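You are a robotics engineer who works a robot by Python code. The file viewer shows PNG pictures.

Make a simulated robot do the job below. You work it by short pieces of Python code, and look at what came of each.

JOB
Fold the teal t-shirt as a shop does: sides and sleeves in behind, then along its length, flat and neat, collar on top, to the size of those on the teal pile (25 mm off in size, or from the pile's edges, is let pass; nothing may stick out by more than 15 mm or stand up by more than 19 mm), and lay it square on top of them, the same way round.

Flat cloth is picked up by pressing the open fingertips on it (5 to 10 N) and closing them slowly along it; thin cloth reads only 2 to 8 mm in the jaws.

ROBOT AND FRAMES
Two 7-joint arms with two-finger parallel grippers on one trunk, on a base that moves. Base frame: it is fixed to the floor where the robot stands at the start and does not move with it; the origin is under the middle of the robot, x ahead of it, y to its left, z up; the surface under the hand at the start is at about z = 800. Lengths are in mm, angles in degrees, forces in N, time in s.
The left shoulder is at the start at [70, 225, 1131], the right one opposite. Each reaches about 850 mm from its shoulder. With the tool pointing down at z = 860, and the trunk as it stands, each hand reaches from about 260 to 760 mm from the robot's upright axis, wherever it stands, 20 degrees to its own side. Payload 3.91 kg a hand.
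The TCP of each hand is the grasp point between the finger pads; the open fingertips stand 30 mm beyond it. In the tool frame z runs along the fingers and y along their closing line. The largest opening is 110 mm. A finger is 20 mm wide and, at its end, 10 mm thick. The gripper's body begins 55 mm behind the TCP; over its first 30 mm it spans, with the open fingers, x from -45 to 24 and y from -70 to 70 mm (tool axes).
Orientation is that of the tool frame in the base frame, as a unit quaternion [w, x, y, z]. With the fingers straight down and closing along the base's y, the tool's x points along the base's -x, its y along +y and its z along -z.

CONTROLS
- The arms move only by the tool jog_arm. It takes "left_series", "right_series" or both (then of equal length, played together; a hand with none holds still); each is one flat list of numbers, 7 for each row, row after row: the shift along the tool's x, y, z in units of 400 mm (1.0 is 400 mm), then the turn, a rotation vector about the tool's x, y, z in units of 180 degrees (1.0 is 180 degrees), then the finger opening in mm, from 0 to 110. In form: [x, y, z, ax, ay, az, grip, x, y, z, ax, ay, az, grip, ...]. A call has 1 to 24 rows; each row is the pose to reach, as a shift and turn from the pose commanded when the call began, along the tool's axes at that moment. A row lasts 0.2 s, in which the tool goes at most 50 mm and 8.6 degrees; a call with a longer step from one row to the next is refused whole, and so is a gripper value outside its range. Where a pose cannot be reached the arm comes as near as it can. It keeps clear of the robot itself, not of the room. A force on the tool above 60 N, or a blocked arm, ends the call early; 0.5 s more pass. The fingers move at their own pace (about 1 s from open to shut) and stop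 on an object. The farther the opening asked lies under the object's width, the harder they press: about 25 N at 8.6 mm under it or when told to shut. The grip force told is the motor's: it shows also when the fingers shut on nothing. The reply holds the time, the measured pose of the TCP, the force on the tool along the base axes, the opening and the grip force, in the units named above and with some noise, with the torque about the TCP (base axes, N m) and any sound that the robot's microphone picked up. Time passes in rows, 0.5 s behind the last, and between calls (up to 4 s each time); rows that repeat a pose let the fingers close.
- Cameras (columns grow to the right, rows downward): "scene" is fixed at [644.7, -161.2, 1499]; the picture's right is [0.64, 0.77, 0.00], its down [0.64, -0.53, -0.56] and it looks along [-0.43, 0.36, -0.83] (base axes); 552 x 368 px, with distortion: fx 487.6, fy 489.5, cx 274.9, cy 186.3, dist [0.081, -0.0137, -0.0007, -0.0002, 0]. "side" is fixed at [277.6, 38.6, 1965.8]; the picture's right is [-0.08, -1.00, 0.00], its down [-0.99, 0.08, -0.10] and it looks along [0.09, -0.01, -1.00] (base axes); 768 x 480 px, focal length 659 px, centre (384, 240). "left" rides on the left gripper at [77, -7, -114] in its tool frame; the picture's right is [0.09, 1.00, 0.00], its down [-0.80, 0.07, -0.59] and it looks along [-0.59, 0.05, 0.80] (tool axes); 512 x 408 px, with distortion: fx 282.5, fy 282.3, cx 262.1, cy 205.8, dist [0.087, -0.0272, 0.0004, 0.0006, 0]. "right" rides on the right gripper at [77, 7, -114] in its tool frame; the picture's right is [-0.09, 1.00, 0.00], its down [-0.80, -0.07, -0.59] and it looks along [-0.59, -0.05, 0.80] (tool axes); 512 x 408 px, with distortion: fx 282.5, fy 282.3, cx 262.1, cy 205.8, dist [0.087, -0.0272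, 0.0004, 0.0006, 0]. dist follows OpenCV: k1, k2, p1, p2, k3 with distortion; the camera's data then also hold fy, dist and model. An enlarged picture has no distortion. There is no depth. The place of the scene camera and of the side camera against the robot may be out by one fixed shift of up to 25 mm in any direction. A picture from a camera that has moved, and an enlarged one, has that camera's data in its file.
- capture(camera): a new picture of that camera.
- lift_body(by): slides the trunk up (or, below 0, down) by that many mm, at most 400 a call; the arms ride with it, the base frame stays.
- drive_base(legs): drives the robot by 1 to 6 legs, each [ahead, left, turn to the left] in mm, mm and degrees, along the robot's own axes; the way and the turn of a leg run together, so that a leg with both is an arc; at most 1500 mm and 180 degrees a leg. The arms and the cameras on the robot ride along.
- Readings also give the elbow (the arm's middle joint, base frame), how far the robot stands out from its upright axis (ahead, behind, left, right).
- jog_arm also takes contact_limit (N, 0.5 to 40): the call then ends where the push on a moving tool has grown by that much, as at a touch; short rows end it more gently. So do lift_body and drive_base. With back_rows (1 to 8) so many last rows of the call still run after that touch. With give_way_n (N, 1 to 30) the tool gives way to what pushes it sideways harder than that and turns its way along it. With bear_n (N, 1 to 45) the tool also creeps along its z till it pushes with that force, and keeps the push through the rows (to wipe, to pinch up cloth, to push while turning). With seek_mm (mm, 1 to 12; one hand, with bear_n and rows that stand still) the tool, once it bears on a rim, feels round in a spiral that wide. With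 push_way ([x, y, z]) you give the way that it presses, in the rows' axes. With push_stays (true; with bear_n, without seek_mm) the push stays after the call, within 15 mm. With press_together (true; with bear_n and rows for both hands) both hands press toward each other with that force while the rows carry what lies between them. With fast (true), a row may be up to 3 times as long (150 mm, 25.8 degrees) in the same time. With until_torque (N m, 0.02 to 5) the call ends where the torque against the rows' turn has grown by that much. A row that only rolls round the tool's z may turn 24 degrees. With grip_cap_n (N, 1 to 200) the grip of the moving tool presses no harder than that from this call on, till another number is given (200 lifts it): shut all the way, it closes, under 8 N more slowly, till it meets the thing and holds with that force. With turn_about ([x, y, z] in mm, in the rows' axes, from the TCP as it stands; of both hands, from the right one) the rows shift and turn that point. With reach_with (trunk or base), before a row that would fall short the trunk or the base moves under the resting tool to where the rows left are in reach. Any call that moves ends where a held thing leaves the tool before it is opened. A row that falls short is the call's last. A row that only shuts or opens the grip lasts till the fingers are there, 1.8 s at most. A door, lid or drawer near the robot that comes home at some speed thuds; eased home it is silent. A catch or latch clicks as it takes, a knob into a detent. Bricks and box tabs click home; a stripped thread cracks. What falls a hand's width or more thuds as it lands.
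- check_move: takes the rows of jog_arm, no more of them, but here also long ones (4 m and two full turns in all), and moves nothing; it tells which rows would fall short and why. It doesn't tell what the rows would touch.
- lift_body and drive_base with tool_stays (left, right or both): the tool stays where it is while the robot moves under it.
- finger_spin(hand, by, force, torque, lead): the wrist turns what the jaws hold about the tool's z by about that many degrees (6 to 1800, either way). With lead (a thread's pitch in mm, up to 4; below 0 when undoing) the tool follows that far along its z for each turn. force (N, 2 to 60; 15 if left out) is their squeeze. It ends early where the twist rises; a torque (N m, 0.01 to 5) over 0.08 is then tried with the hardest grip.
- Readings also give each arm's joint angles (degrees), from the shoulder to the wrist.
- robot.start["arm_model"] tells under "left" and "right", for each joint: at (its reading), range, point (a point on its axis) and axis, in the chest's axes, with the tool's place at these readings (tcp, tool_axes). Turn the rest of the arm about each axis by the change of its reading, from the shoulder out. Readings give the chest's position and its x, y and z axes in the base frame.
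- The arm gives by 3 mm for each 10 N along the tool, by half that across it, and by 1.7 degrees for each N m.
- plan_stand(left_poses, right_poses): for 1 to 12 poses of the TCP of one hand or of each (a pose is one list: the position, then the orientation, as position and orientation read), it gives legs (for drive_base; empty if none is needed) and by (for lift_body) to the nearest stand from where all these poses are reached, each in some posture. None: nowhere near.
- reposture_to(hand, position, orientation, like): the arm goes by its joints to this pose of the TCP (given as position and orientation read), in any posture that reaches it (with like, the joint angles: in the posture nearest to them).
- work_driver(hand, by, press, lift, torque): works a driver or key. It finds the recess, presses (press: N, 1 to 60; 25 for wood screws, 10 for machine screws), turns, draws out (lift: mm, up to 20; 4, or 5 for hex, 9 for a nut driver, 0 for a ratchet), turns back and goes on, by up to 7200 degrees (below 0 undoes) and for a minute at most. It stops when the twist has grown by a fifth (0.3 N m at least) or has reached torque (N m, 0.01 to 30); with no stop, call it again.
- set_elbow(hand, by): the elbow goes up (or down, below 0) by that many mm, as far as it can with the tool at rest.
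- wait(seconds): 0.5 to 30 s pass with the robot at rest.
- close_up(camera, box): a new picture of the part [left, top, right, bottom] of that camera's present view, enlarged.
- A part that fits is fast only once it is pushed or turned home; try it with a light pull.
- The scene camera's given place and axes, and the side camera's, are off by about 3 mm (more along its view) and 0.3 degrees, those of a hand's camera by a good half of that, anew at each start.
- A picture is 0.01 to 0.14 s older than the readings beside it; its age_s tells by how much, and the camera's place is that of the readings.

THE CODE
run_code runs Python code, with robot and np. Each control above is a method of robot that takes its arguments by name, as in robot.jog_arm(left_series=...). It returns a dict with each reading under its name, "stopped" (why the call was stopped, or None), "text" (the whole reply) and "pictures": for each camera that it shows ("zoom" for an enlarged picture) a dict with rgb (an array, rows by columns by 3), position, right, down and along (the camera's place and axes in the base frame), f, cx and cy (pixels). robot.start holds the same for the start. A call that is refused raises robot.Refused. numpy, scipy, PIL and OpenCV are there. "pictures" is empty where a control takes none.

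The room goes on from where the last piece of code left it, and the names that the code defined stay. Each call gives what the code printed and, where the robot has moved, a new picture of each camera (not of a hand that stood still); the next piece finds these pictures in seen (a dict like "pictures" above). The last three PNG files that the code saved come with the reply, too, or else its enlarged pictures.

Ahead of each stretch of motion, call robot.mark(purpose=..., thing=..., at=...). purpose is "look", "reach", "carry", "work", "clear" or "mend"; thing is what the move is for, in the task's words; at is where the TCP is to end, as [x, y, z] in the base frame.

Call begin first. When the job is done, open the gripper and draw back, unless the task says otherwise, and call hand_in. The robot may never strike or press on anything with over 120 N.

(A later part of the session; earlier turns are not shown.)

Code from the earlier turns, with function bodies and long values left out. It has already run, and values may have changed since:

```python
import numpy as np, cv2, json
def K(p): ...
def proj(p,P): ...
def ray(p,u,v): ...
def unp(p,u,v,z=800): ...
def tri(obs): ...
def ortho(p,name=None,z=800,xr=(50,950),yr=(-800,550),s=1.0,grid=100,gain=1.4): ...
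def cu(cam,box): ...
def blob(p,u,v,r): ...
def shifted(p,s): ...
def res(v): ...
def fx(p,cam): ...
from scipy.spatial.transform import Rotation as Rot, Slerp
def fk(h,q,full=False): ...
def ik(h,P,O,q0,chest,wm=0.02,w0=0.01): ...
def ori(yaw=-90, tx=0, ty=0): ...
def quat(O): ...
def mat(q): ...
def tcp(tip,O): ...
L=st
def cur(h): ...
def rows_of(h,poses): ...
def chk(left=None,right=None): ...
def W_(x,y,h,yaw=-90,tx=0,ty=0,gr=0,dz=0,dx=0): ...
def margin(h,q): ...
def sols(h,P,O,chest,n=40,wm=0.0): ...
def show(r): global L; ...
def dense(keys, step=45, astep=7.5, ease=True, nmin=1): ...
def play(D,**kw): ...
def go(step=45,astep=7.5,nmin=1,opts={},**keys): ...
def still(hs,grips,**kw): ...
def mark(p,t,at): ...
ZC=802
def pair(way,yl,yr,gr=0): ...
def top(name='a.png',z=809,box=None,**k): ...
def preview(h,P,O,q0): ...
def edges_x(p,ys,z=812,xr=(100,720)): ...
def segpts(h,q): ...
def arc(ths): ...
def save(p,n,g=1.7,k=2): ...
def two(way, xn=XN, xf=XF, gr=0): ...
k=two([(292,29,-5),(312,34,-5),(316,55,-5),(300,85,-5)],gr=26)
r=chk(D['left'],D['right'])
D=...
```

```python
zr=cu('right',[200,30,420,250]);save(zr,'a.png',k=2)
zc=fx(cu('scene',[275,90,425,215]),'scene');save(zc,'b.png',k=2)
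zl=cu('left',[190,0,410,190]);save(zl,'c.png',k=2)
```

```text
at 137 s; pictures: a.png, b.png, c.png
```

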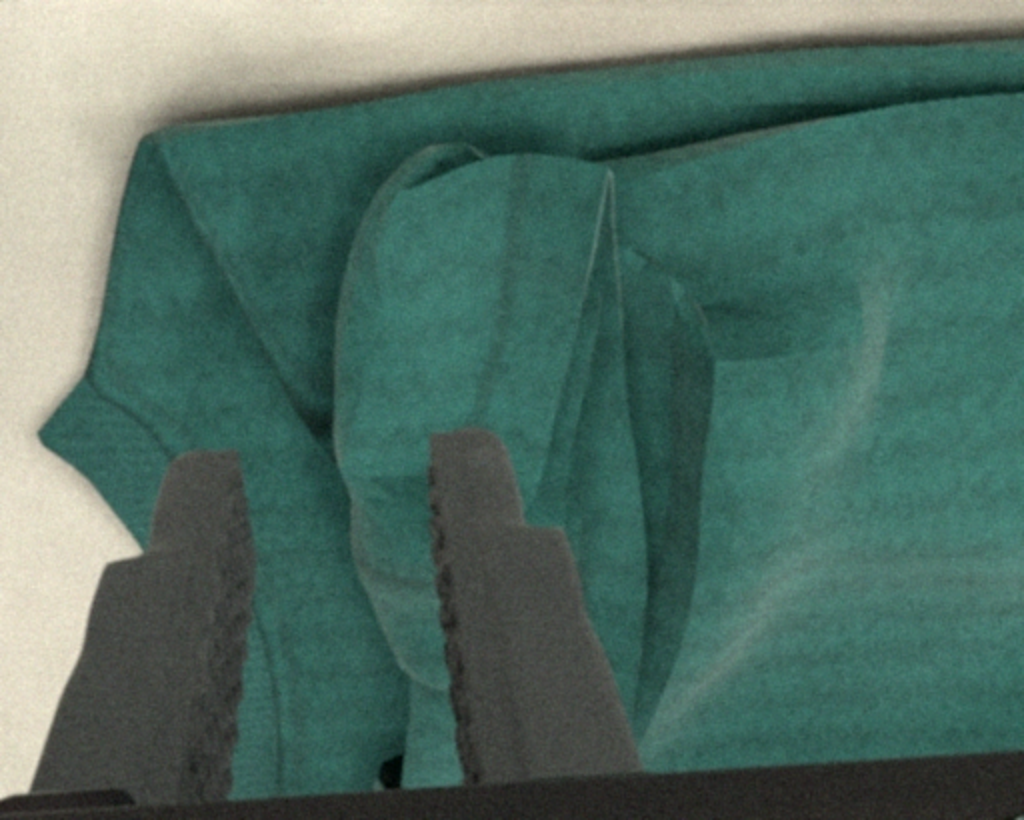

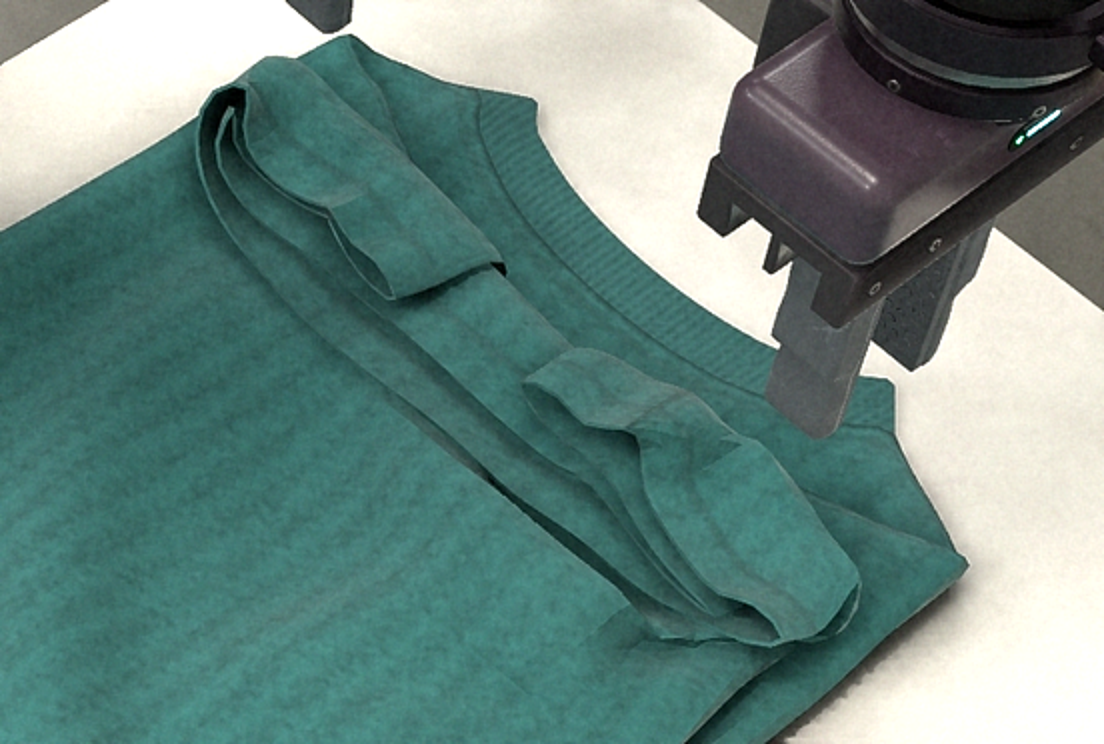

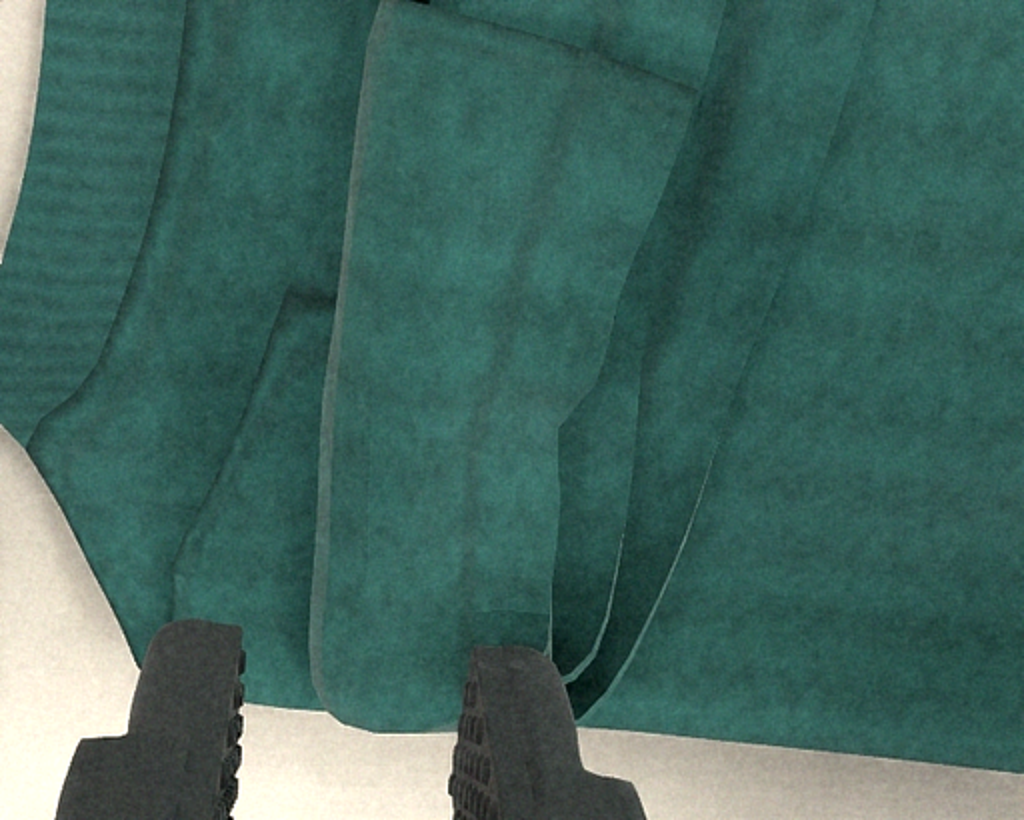

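```python
for n,(pp,u1,v1,u2,v2) in dict(farcorner=(zr,610,173,780,643),inner=(zr,715,358,632,608),seam=(zl,697,92,391,298),kink=(zl,560,428,328,210),shoulder=(zr,150,135,968,563),collar=(zr,38,435,892,381),curlback=(zl,380,3,500,264)).items():
    X,e=tri([(pp,u1/2,v1/2),(zc,u2/2,v2/2)]);print(n,np.round(X,1),e)
for z in (820,828):
    print(z,[np.round(unp(zl,u/2,v/2,z)) for u,v in((875,5),(800,220),(715,455),(640,640))],[np.round(unp(zc,u/2,v/2,z)) for u,v in((250,260),(380,385),(490,480))])
# intersect the innermost hem edge seen from two cameras
E1=np.array([(875,5),(840,110),(800,220),(760,330),(715,455),(680,550),(640,640)])/2
E2=np.array([(200,160),(215,205),(250,260),(300,318),(380,385),(440,438),(490,480)])/2
for z in range(812,840,4):
    A=np.array([unp(zl,*e,z) for e in E1]);B=np.array([unp(zc,*e,z) for e in E2]);A=A[np.argsort(A[:,0])];B=B[np.argsort(B[:,0])]
    print(z,[round(np.interp(x,A[:,0],A[:,1])-np.interp(x,B[:,0],B[:,1]),1) for x in(210,235,260)],round(np.interp(235,A[:,0],A[:,1])))
```

```text
farcorner [422.6 254.8 847.4] [array([0.3, 4.8]), array([1.9, 1.9])]
inner [388.5 233.7 844.6] [array([-0.3,  4.6]), array([1.6, 2.4])]
seam [266.  260.1 841.4] [array([2.5, 8.9]), array([3.4, 1.3])]
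kink [224.  270.3 837.2] [array([-0.4, -1.4]), array([-0.6, -0.4])]
shoulder [430.2 331.2 822.5] [array([1.5, 4.3]), array([2.2, 1.5])]
collar [369.6 370.3 811.9] [array([-0.1,  5.1]), array([1.7, 3.3])]
curlback [271.6 300.9 831.3] [array([4.6, 9.4]), array([3.9, 0.8])]
820 [array([279., 234., 820.]), array([252., 237., 820.]), array([217., 241., 820.]), array([183., 246., 820.])] [array([214., 249., 820.]), array([275., 247., 820.]), array([320., 248., 820.])]
828 [array([279., 237., 828.]), array([253., 239., 828.]), array([219., 243., 828.]), array([186., 248., 828.])] [array([219., 245., 828.]), array([279., 243., 828.]), array([324., 244., 828.])]
812 [np.float64(-15.4), np.float64(-15.0), np.float64(-18.5)] 236
816 [np.float64(-12.2), np.float64(-11.6), np.float64(-14.7)] 237
820 [np.float64(-9.2), np.float64(-8.2), np.float64(-10.9)] 239
824 [np.float64(-6.1), np.float64(-4.8), np.float64(-7.2)] 240
828 [np.float64(-3.0), np.float64(-1.4), np.float64(-3.4)] 241
832 [np.float64(0.0), np.float64(2.0), np.float64(0.4)] 243
836 [np.float64(3.1), np.float64(5.4), np.float64(4.1)] 244
at 137 s; pictures: none, as the robot has not moved
```

```python
def two2(way,xn,xf,gr=0):
    # way: (y,h_left,h_right,ty)
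    return dict(left=[W_(xn,w[0],w[1],-180,0,w[3],gr=gr) for w in way],right=[W_(xf,w[0],w[2],180,0,w[3],gr=gr) for w in way])
k1=two2([(245,75,78,6),(212,45,48,12),(212,23,27,14)],210,388,gr=4)
k2=two2([(250,23,27,14),(300,24,26,14),(340,23,24,14),(350,40,40,14),(335,75,75,12)],210,388,gr=4)
r=chk(k1['left']+k2['left'],k1['right']+k2['right'])
if 'every row' in r['text']:
    mark('mend','hem of the teal t-shirt',k2['left'][2][0])
    go(step=22,**k1);go(step=12,**k2)
    save(cu('scene',[160,70,440,310]),'b.png')
```

```text
every row is in reach
t 139.4 stopped None
  left tip [210.2 212.  824.5] z [-0.    0.24 -0.97] F [0.3, 0.7, -2.8] w 5.6 0.1 q [ 117.   -6. -117.  105.  -69.   23.   15.]
  right tip [388.2 212.1 829.2] z [ 0.    0.24 -0.97] F [0.5, 0.7, -1.1] w 3.9 0.0 q [ 105.   17. -115.   84.  -57.   21.  -19.]
  base [-148.1, 216.6, 0.1] chest [-142.7, 215.9, 1131.5] {}
t 144.1 stopped None
  left tip [209.5 333.7 878.1] z [-0.    0.21 -0.98] F [0.1, 1.3, -1.9] w 3.1 0.0 q [ 129.   18. -121.  125.  -69.   23.    8.]
  right tip [388.2 334.3 876.6] z [ 0.    0.21 -0.98] F [0.0, 0.6, -1.4] w 3.9 0.1 q [ 107.   -5. -111.   65.  -64.   28.  -14.]
  base [-148.1, 216.6, 0.1] chest [-142.8, 217.1, 1130.9] {}
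at 144 s; pictures: scene, right, left, side, b.png
```

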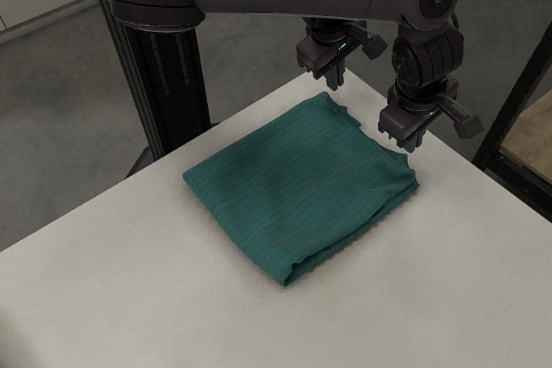

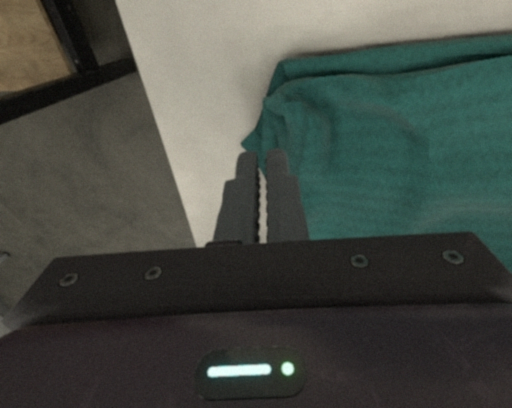

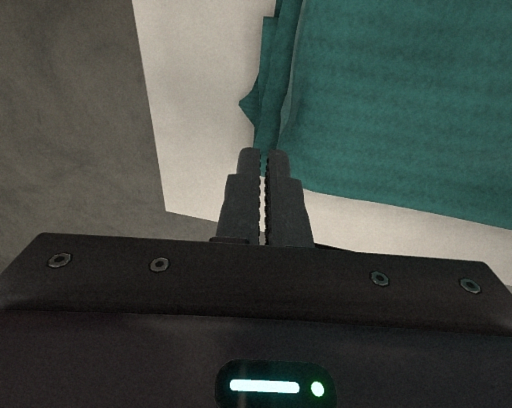

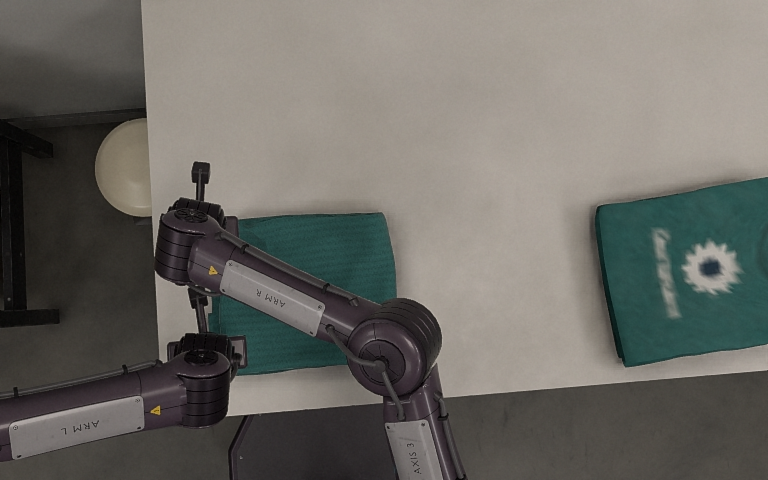

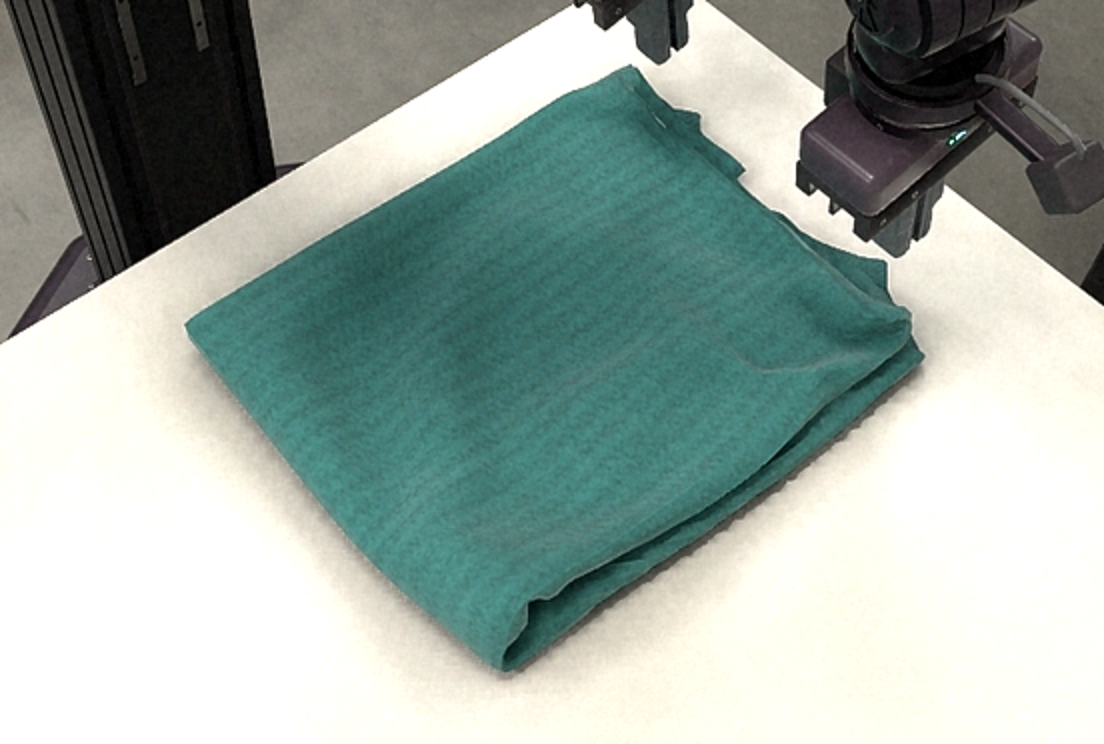

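```python
def scan(poses,bx,by,tr,q=None,verbose=True):
    q=q or {'left':np.array([115,10,-115,110,-65,20,10.]),'right':np.array([106,10,-118,80,-65,25,-20.])}
    c=np.array([bx+5,by,1131.+tr]);worst=99;gap=999;lines=[]
    for pl_,pr_ in poses:
        s=''
        for h,(P,O,_) in (('left',pl_),('right',pr_)):
            q[h],e=ik(h,P,O,q[h],c,wm=0.05,w0=0.002);m=margin(h,q[h]).min()-e;worst=min(worst,m)
            s+=f" {np.round(q[h]).astype(int)} m{m:.0f}"
        A,B=segpts('left',q['left']),segpts('right',q['right']);g_=np.linalg.norm(A[:,None]-B[None],axis=2).min();gap=min(gap,g_)
        lines.append(s+f' gap {g_:.0f}')
    if verbose: print('\n'.join(lines))
    return round(worst),round(gap)
def PP(xc,y,h,ty,psi=0,half=95,gr=0):
    Rz=Rot.from_euler('z',psi,degrees=True).as_matrix();O=Rz@ori(180,0,ty)
    return tuple((tcp(np.array([xc,y,ZC+h])+Rz@[s*half,0,0],O),O,gr) for s in(-1,1))
print('grasp')
for bx in(-148,-115):
  for by in (0,-60,-120):
    print(bx,by,scan([PP(295,40,80,20),PP(295,55,25,38),PP(295,35,8,38),PP(295,70,110,15),PP(295,60,200,-25)],bx,by,0,verbose=False))
print('lay')
lay=[PP(296,-715,425,-60,5),PP(288,-625,335,-52,5),PP(279,-520,230,-42,5),PP(270,-420,130,-32,5),PP(264,-352,68,-25,5)]
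for bx in(-148,-115):
  for tr in (100,200):
    print(bx,tr,[(by,scan(lay,bx,by,tr,verbose=False)) for by in(-320,-360,-400)])
```

```text
grasp
-148 0 (-48, 102)
-148 -60 (-75, 115)
-148 -120 (-103, 135)
-115 0 (-38, 108)
-115 -60 (-66, 118)
-115 -120 (-95, 145)
lay
-148 100 [(-320, (-73, 86)), (-360, (-66, 74)), (-400, (-59, 64))]
-148 200 [(-320, (-58, 110)), (-360, (-52, 104)), (-400, (-46, 95))]
-115 100 [(-320, (-78, 80)), (-360, (-64, 66)), (-400, (-52, 59))]
-115 200 [(-320, (-63, 112)), (-360, (-50, 98)), (-400, (-38, 89))]
at 144 s; pictures: none, as the robot has not moved
```

```python
print('grasp');scan([PP(295,40,80,20),PP(295,55,25,38),PP(295,35,8,38),PP(295,70,110,15),PP(295,60,200,0),PP(295,60,200,-25)],-130,-30,0)
print('lay');scan(lay,-130,-400,200)
from itertools import product
def window(h,ty,bx,tr,xc=280):
    ok=[]
    q0={'left':np.array([115,10,-115,110,-65,20,10.]),'right':np.array([106,10,-118,80,-65,25,-20.])}
    for y in range(-400,301,50):
        w,g_=scan([PP(xc,y,h,ty)],bx,0,tr,q={k:v.copy() for k,v in q0.items()},verbose=False)
        if w>=2 and g_>=105: ok.append(y)
    return ok
for tr in (150,300):
  for h,ty in ((425,0),(425,-20),(425,20),(250,0),(250,-20),(68,0),(68,-25)):
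    print(tr,h,ty,window(h,ty,-130,tr))
```

```text
grasp
 [ 133    0 -120  120  -65   33   19] m19 [ 106   12 -108   82  -57   23  -13] m27 gap 169
 [ 123  -20 -128  107  -73   35   17] m3 [ 83  24 -93  85 -50  13 -27] m34 gap 183
 [ 118  -23 -128  102  -76   34   17] m-0 [ 81  27 -93  85 -50  12 -30] m34 gap 181
 [ 138   13 -119  128  -66   32   14] m16 [ 113    2 -112   75  -59   31   -9] m25 gap 158
 [ 145   33 -110  130  -68   42    7] m14 [ 133  -17 -129   63  -60   60   -9] m6 gap 109
 [126  62 -96 137 -66  34  -1] m7 [ 129  -23 -123   58  -84   46  -23] m-56 gap 111
lay
 [ 93   1 -84 104 -37 -13  13] m24 [ 142    2 -147  103  -84   18  -33] m-42 gap 92
 [ 81  14 -85 117 -45 -18   6] m27 [ 128  -13 -147   89  -84   29  -26] m-8 gap 99
 [ 68  30 -87 124 -50 -22  -7] m20 [ 111  -22 -144   71  -83   31  -21] m1 gap 107
 [ 52  43 -85 124 -51 -26 -24] m20 [  91  -23 -131   53  -84   15  -22] m-14 gap 130
 [ 42  50 -82 121 -51 -28 -36] m23 [  74  -23 -111   37  -84  -11  -32] m-27 gap 162
150 425 0 []
150 425 -20 []
150 425 20 [-50, 0, 50, 100]
150 250 0 [-150, -100, -50, 0, 50, 100]
150 250 -20 [-250, -200, -150, -100, -50, 0]
150 68 0 [-150, -100, -50, 0, 50, 100]
150 68 -25 [-300, -250, -200, -150, -100, -50]
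300 425 0 [-150, -100, -50, 0, 50, 100]
300 425 -20 [-250, -200, -150, -100, -50, 0]
300 425 20 [-50, 0, 50, 100, 150, 200]
300 250 0 [-150, -100, -50, 0, 50, 100]
300 250 -20 [-250, -200, -150, -100, -50, 0]
300 68 0 [-200, -150, -100, -50, 0, 50]
300 68 -25 [-300, -250, -200, -150, -100, -50, 0]
at 144 s; pictures: none, as the robot has not moved
```

```python
zs3=fx(cu('side',[300,195,440,385]),'side');ortho(zs3,'a.png',z=820,xr=(130,460),yr=(-20,200),s=3,grid=20,gain=1.7)
zc=fx(cu('scene',[255,235,345,295]),'scene');save(zc,'b.png',k=2)
zc2=fx(cu('scene',[160,140,250,200]),'scene');save(zc2,'c.png',k=1.5)
for z in (805,815,825,835,845): print(z,np.round(unp(zc,251,318,z)))
```

```text
805 [428.  56. 805.]
815 [431.  53. 815.]
825 [434.  50. 825.]
835 [437.  47. 835.]
845 [439.  44. 845.]
at 144 s; pictures: a.png, b.png, c.png
```

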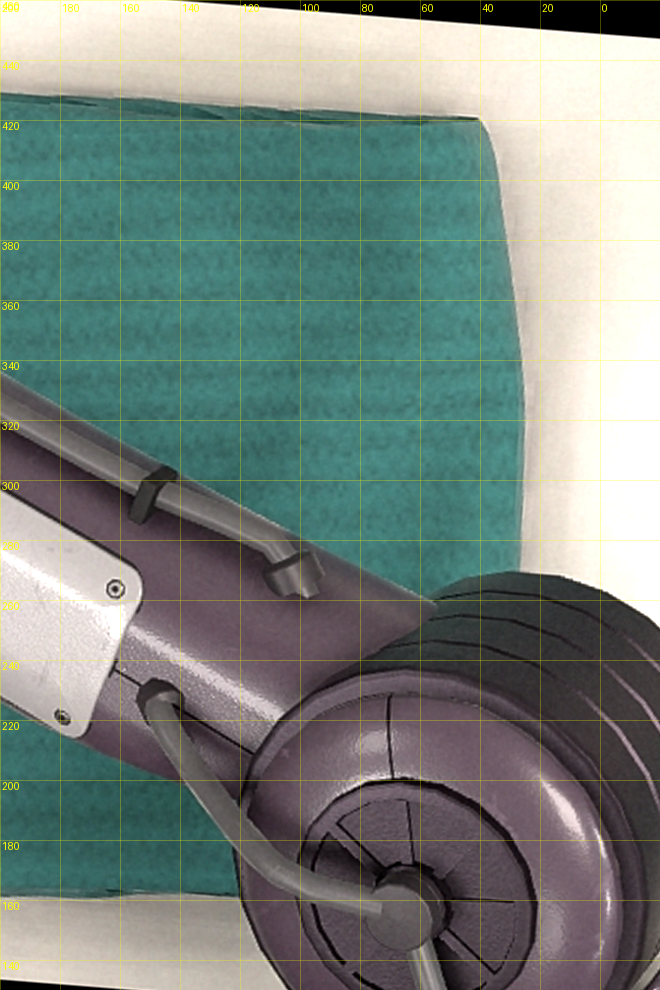

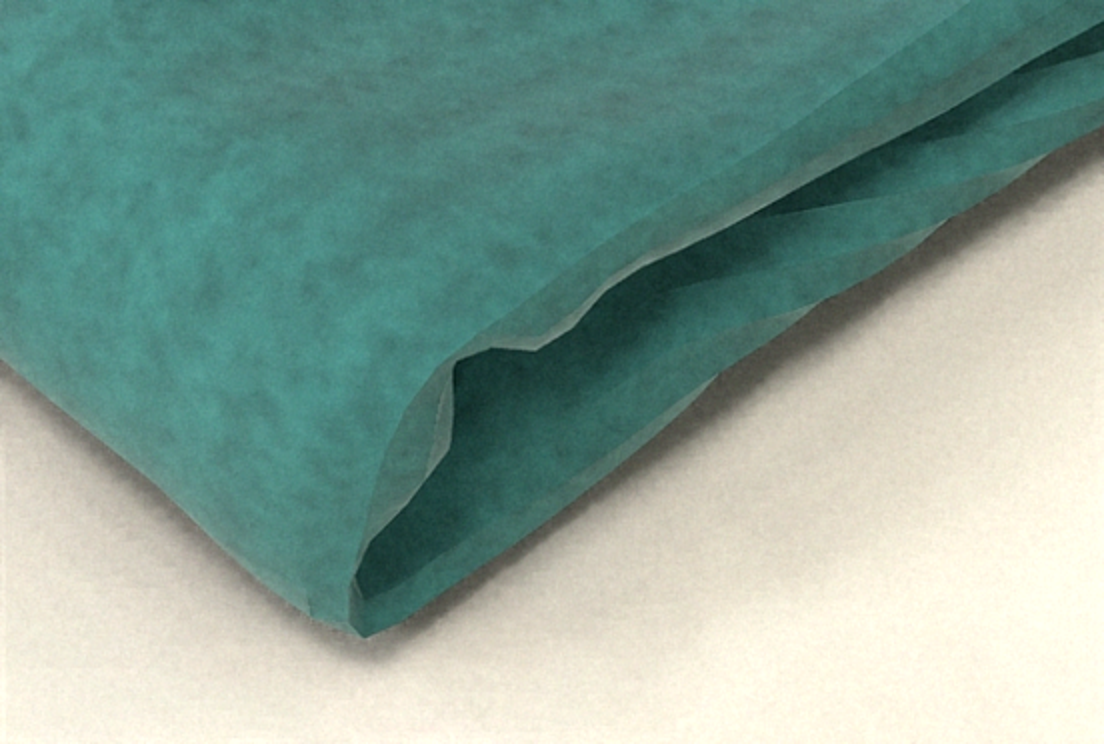

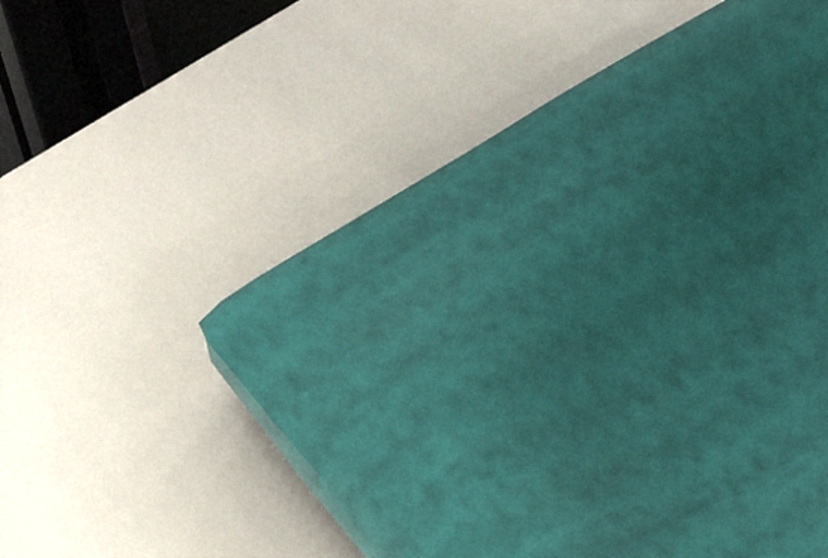

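```python
for u,v in ((181,318),(227,180),(300,145),(400,95)):
    d=ray(zc,u,v);t=(421-zc['position'][0])/d[0];print(np.round(zc['position']+t*d))
mark('reach','folded teal t-shirt',W_(200,40,10,-180,0,36)[0])
show(robot.drive_base(legs=[[18,-305,0]]))
pl=robot.capture(camera='left')['pictures']['left'];pr=robot.capture(camera='right')['pictures']['right']
ortho(pl,'a.png',z=818,xr=(110,320),yr=(-40,200),s=3,grid=20,gain=1.7);ortho(pr,'b.png',z=818,xr=(260,470),yr=(-40,200),s=3,grid=20,gain=1.5);
```

```text
[421.  39. 819.]
[421.  51. 880.]
[421.  74. 868.]
[421. 108. 851.]
t 146.6 stopped None
  left tip [229.3  30.2 877.7] z [ 0.    0.21 -0.98] F [0.7, -1.2, -1.8] w 3.1 0.1 q [ 129.   18. -121.  125.  -69.   23.    8.]
  right tip [408.1  30.6 876.4] z [ 0.    0.2  -0.98] F [-0.5, 0.4, -0.5] w 3.9 0.1 q [ 107.   -5. -111.   64.  -64.   28.  -15.]
  base [-128.2, -88.3, 0.5] chest [-123.1, -87.3, 1130.9] {}
at 147 s; pictures: scene, right, left, side, a.png, b.png
```

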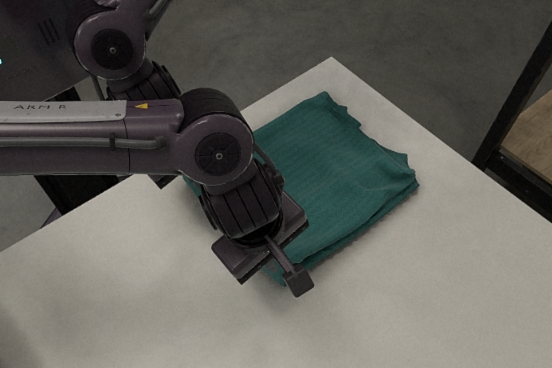

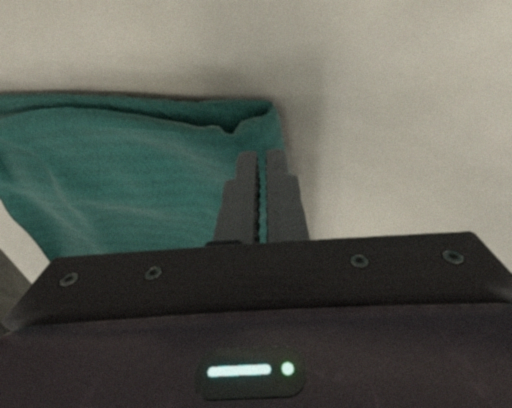

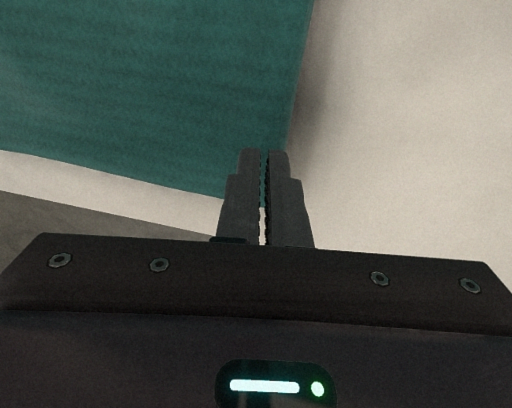

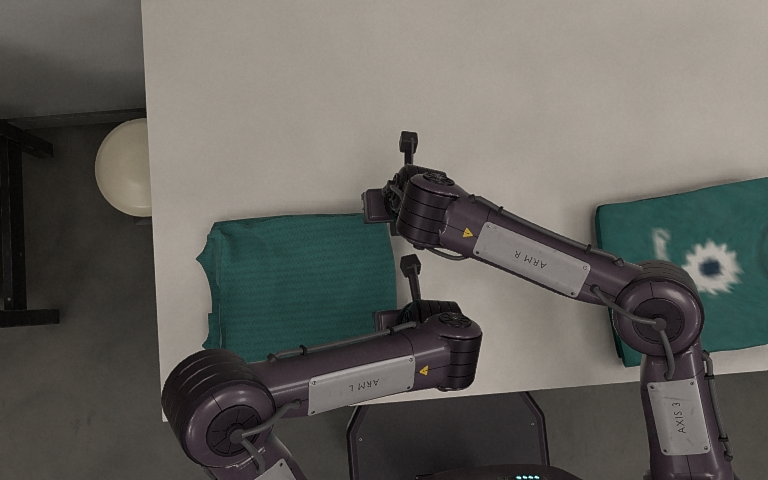

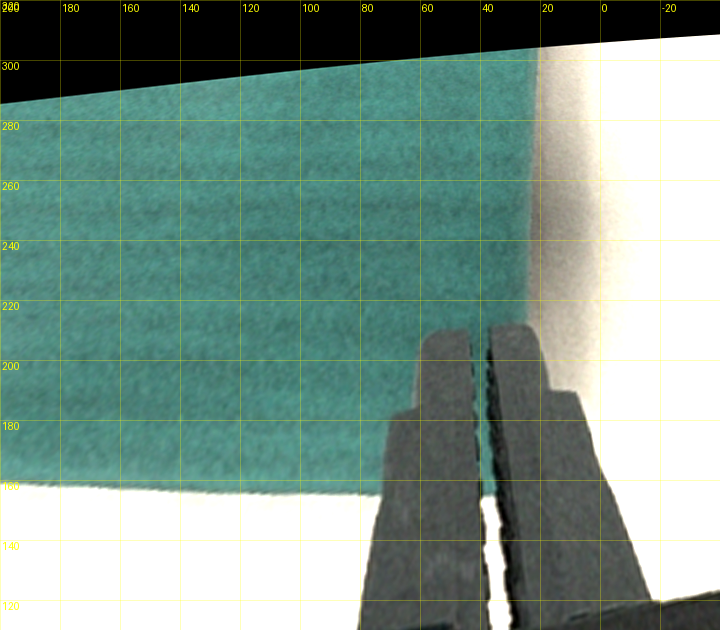

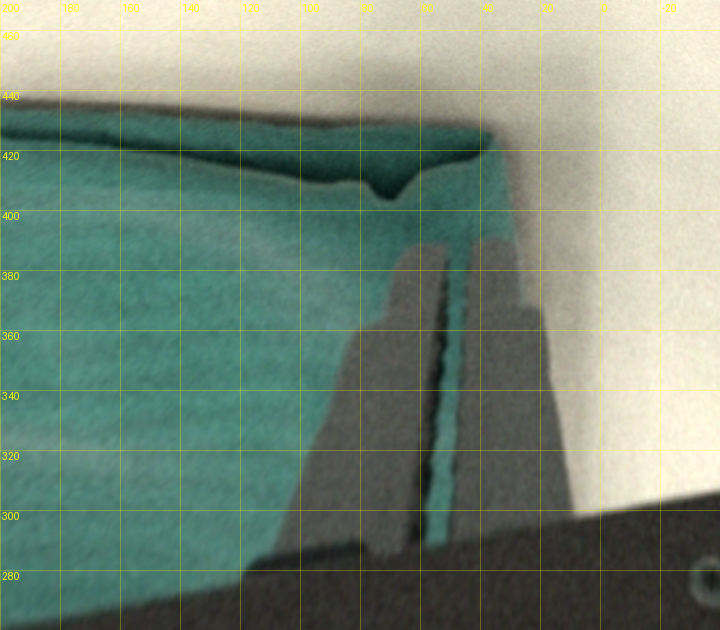

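```python
print(tri([(pr,232,133),(zc,267,175)]),tri([(pr,272,103),(zc,178,300)]))
TH=42;u_=np.array([0,np.cos(np.radians(TH)),np.sin(np.radians(TH))])
XN,XF=200,383
def jaw(x,yA,zA,w,th=TH,gr=None):
    O=ori(180,0,th);u=np.array([0,np.cos(np.radians(th)),np.sin(np.radians(th))])
    return (tcp(np.array([x,yA,zA])+u*w/2,O),O,w if gr is None else gr)
yN,yF=33,38
def ks(x,y): return [jaw(x+8,y-42,866,55,30),jaw(x,y-30,828,80,TH),jaw(x,y-16,810,80),jaw(x,y,809,80)]
D=dense(dict(left=ks(XN,yN),right=ks(XF,yF)),step=18,astep=5)
for h in D:
    print(h,[ (round(float((P+30*O[:,2]+(g_/2+10)*O[:,1]*(-1 if O[1,1]>0 else 1))[1])),round(float((P+30*O[:,2]+(g_/2+10)*O[:,1]*(-1 if O[1,1]>0 else 1))[2]))) for P,O,g_ in D[h]])
r=chk(D['left']+[jaw(XN,yN+8,809,8)],D['right']+[jaw(XF,yF+8,809,8)])
```

```text
(array([401.52368674,  77.25428412, 810.06563283]), [array([-7.1, -1.7]), array([-20.9,   8.9])]) (array([443.32419519,  20.85180673, 891.31486963]), [array([0.6, 8.9]), array([11.3, 12.9])])
left [(10, 874), (-3, 871), (-12, 867), (-17, 863), (-17, 855), (-11, 837), (-3, 819), (7, 804), (18, 803), (26, 802)]
right [(11, 873), (0, 870), (-7, 867), (-12, 862), (-12, 855), (-6, 837), (2, 819), (12, 804), (23, 803), (31, 802)]
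every row is in reach
at 147 s; pictures: scene, side
```

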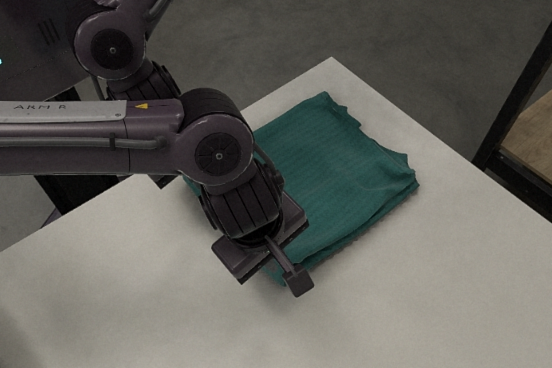

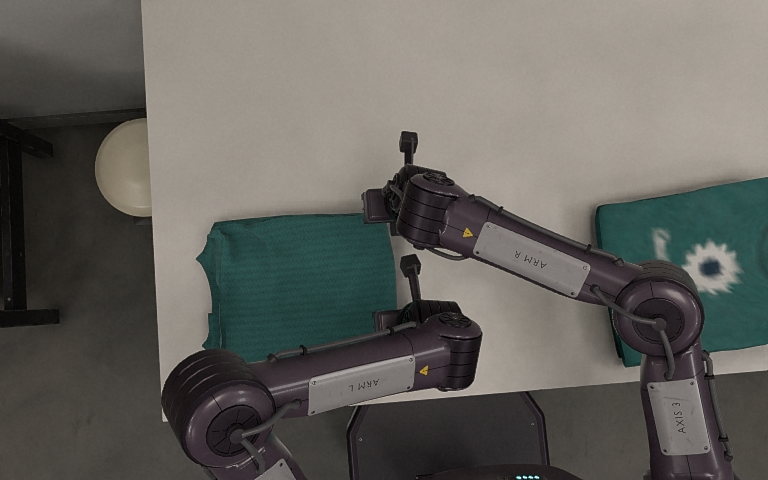

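```python
for h in D: D[h]=[(P,O,80.) for P,O,_ in D[h]]
r=play(D)
save(cu('left',[100,30,420,250]),'a.png',k=1.5);save(cu('right',[100,30,420,250]),'b.png',k=1.5)
```

```text
t 149.8 stopped None
  left tip [200.4  63.3 835.6] z [-0.    0.67 -0.74] F [2.0, 2.3, -1.6] w 80.1 0.1 q [ 123.  -13. -130.  116.  -76.   30.   17.]
  right tip [383.2  67.5 836. ] z [ 0.    0.67 -0.74] F [-2.1, 0.4, -1.1] w 79.9 0.0 q [  89.   16. -102.   83.  -38.   15.  -17.]
  base [-128.2, -88.4, 0.5] chest [-123.2, -88.1, 1131.1] {}
at 150 s; pictures: scene, right, left, side, a.png, b.png
```

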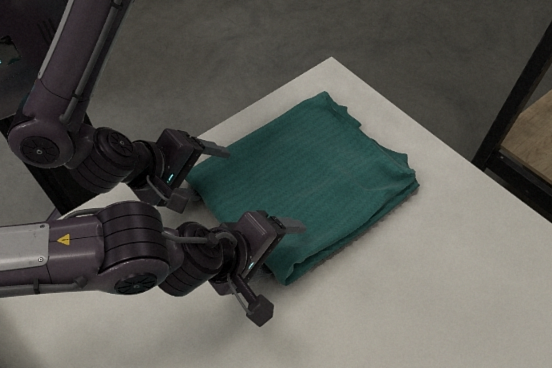

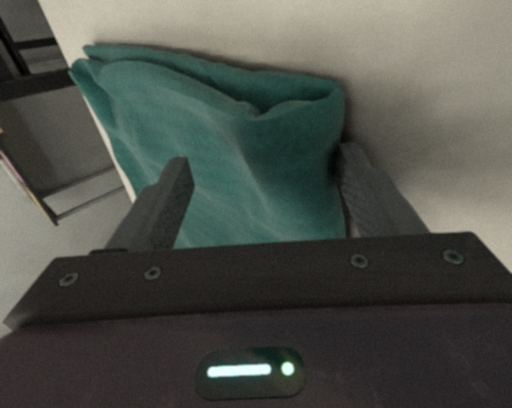

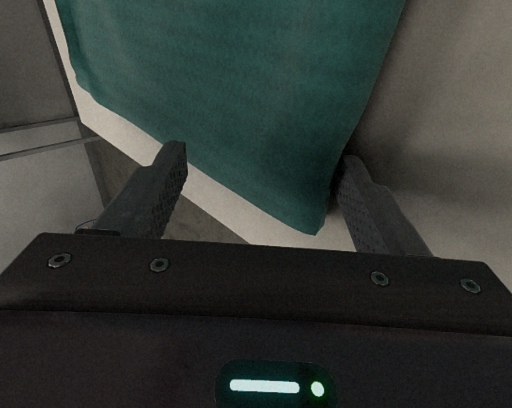

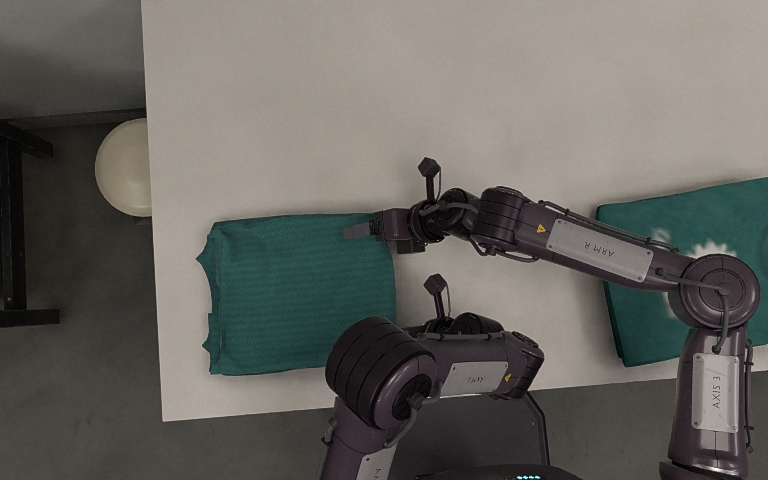

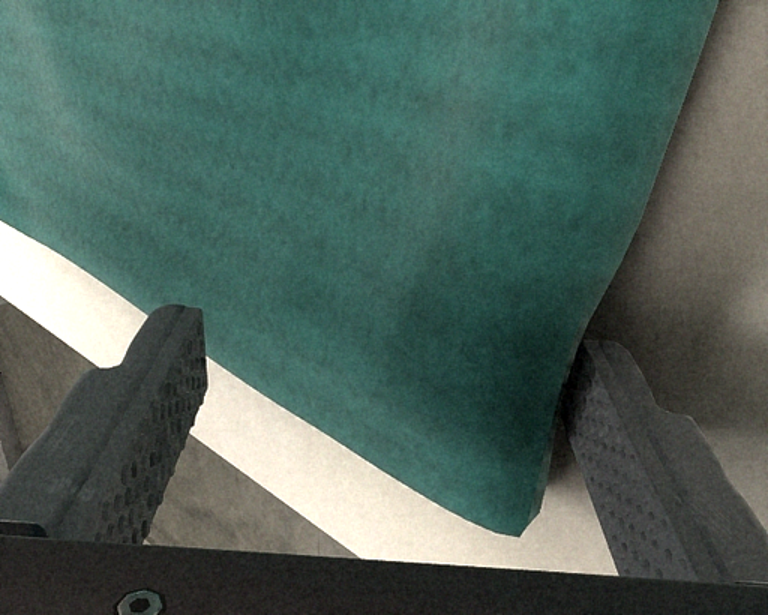

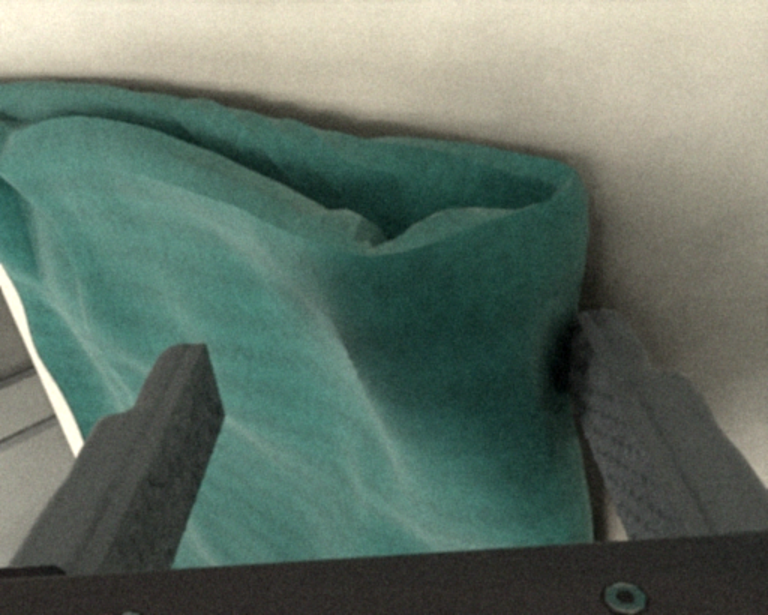

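```python
seq=[(36,80,0),(29,78,1),(23,74,2),(20,68,3),(20,62,4),(20,56,4),(20,50,4),(20,44,4),(20,38,4),(20,32,4),(20,26,4),(20,20,4),(20,14,4),(20,9,4),(20,8,4),(20,8,4),(20,8,4),(20,8,4)]
def cl(x,y): return [jaw(x,y+dy,802.6+10*np.sin(np.radians(th)),w,th,gr=(w if w>10 else 0)) for th,w,dy in seq]
D=dict(left=cl(XN,yN),right=cl(XF,yF))
r=chk(D['left'],D['right'])
if 'every row' in r['text']:
    mark('work','folded teal t-shirt',D['left'][-1][0])
    r=play(D)
    save(cu('left',[130,30,400,250]),'a.png',k=1.5);save(cu('right',[130,30,400,250]),'b.png',k=1.5)
```

```text
every row is in reach
t 154.0 stopped None
  left tip [199.5  43.  810.7] z [ 0.    0.35 -0.94] F [0.6, 3.5, 11.1] w 8.9 24.9 q [ 124.    5. -129.  125.  -63.   17.   18.]
  right tip [382.7  49.  811.3] z [ 0.    0.35 -0.94] F [-1.2, 2.1, 8.8] w 10.1 24.4 q [  96.    2. -108.   73.  -55.   16.  -13.]
  base [-128.2, -88.4, 0.5] chest [-125.2, -87.2, 1131.2] {'left_mean force': [0.91, 3.72, 9.82], 'right_mean force': [-1.47, 2.57, 8.09]}
at 154 s; pictures: scene, right, left, side, a.png, b.png
```

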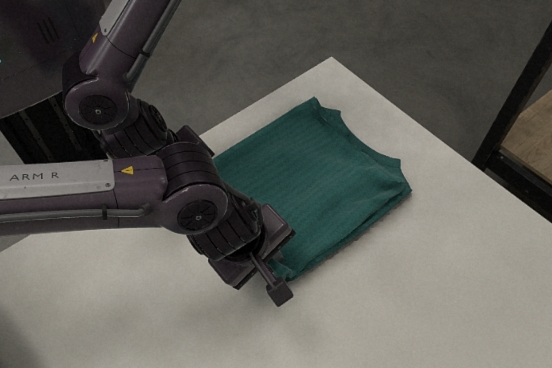

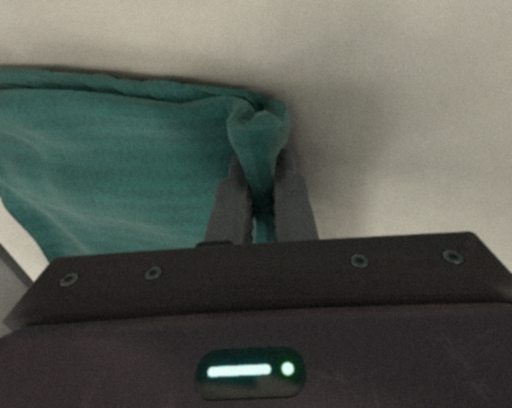

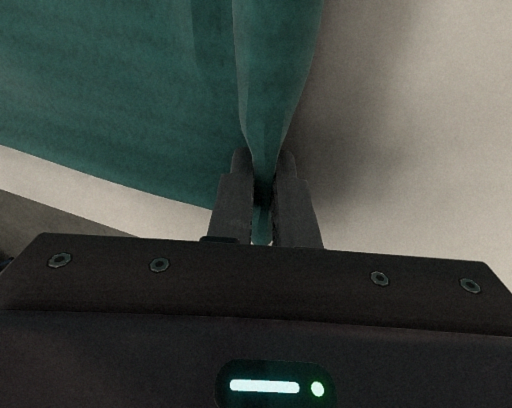

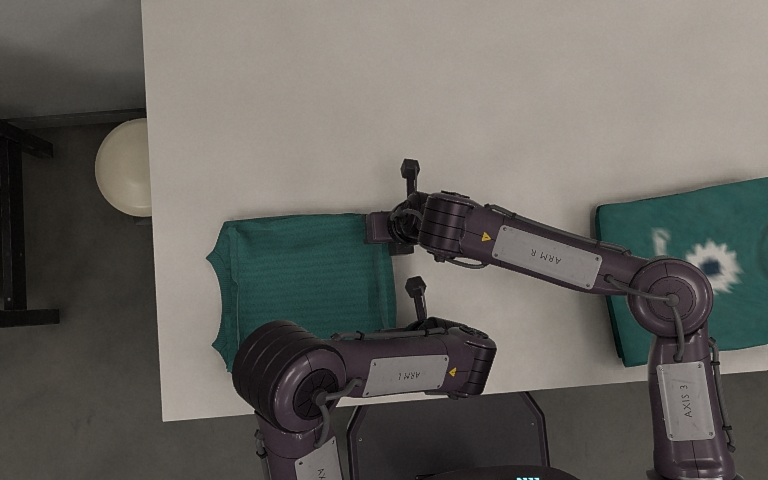

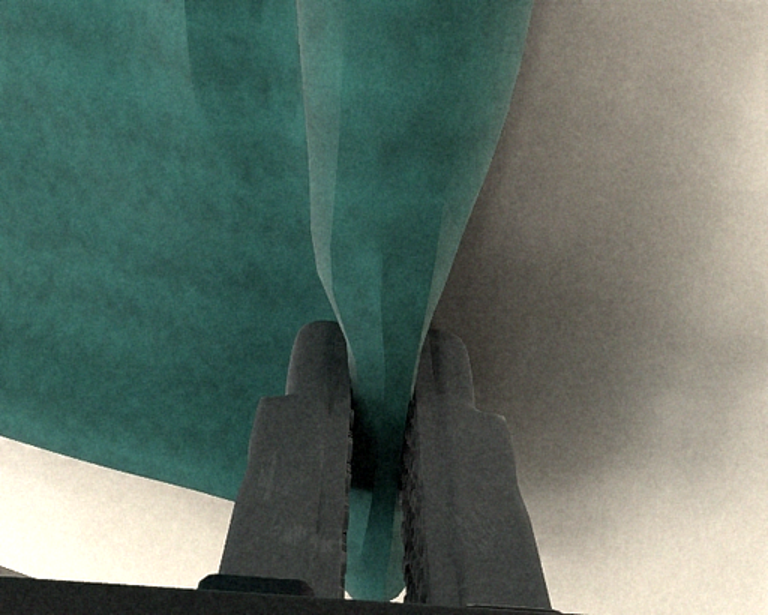

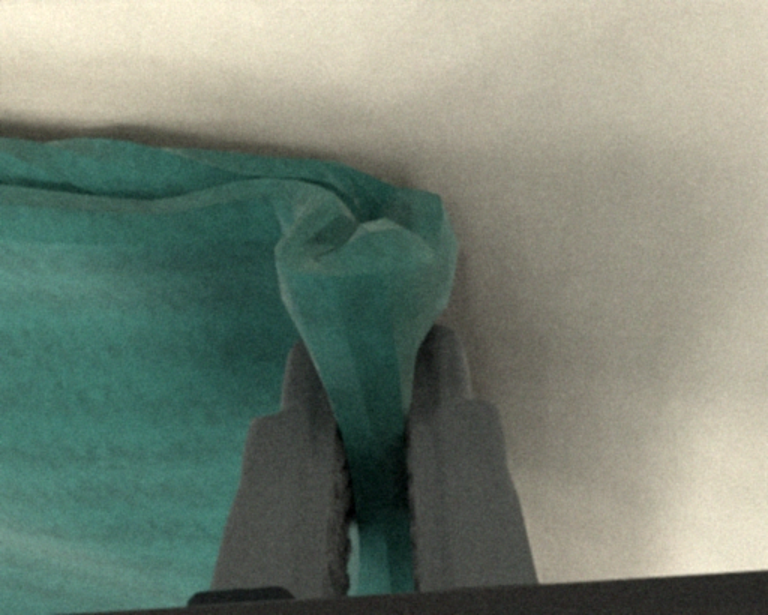

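```python
def pp(way,gr=0):
    # way: (xc,y,h,lean,psi)
    o=[PP(*w,half=91.7,gr=gr) for w in way];return dict(left=[a for a,b in o],right=[b for a,b in o])
k=pp([(291,42,35,19,1.2),(291,22,78,12,1.2),(291,-15,112,3,1.2)])
D=dense(k,step=18,astep=4);r=chk(D['left'],D['right'])
if 'every row' in r['text']:
    mark('carry','folded teal t-shirt',pp([(291,-15,412,3,1.2)])['left'][0][0])
    r=play(D)
    if not r['stopped'] and min(L['left_width'],L['right_width'])>4:
        show(robot.lift_body(by=300))
        save(cu('scene',[60,0,460,368]),'b.png')
```

```text
every row is in reach
t 156.8 stopped None
  left tip [199.7 -16.9 911.6] z [-0.    0.04 -1.  ] F [2.5, 0.2, -0.5] w 8.1 23.0 q [ 136.   22. -116.  131.  -60.   28.   17.]
  right tip [382.7 -14.5 910. ] z [-0.01  0.04 -1.  ] F [0.0, 0.7, -0.1] w 8.9 21.1 q [ 116.   -5. -114.   71.  -71.   33.  -14.]
  base [-128.2, -88.4, 0.5] chest [-123.4, -86.8, 1130.1] {}
t 161.1 stopped None
  left tip [ 200.6  -16.8 1210.3] z [-0.01  0.04 -1.  ] F [3.6, 0.0, -3.1] w 8.1 22.9 q [ 136.   22. -117.  131.  -59.   28.   17.]
  right tip [ 383.7  -14.4 1208.8] z [-0.01  0.04 -1.  ] F [-0.6, 1.7, -0.7] w 8.9 21.7 q [ 116.   -5. -114.   72.  -71.   33.  -14.]
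  base [-128.2, -88.4, 0.5] chest [-121.8, -86.6, 1430.7] {}
at 161 s; pictures: scene, right, left, side, b.png
```

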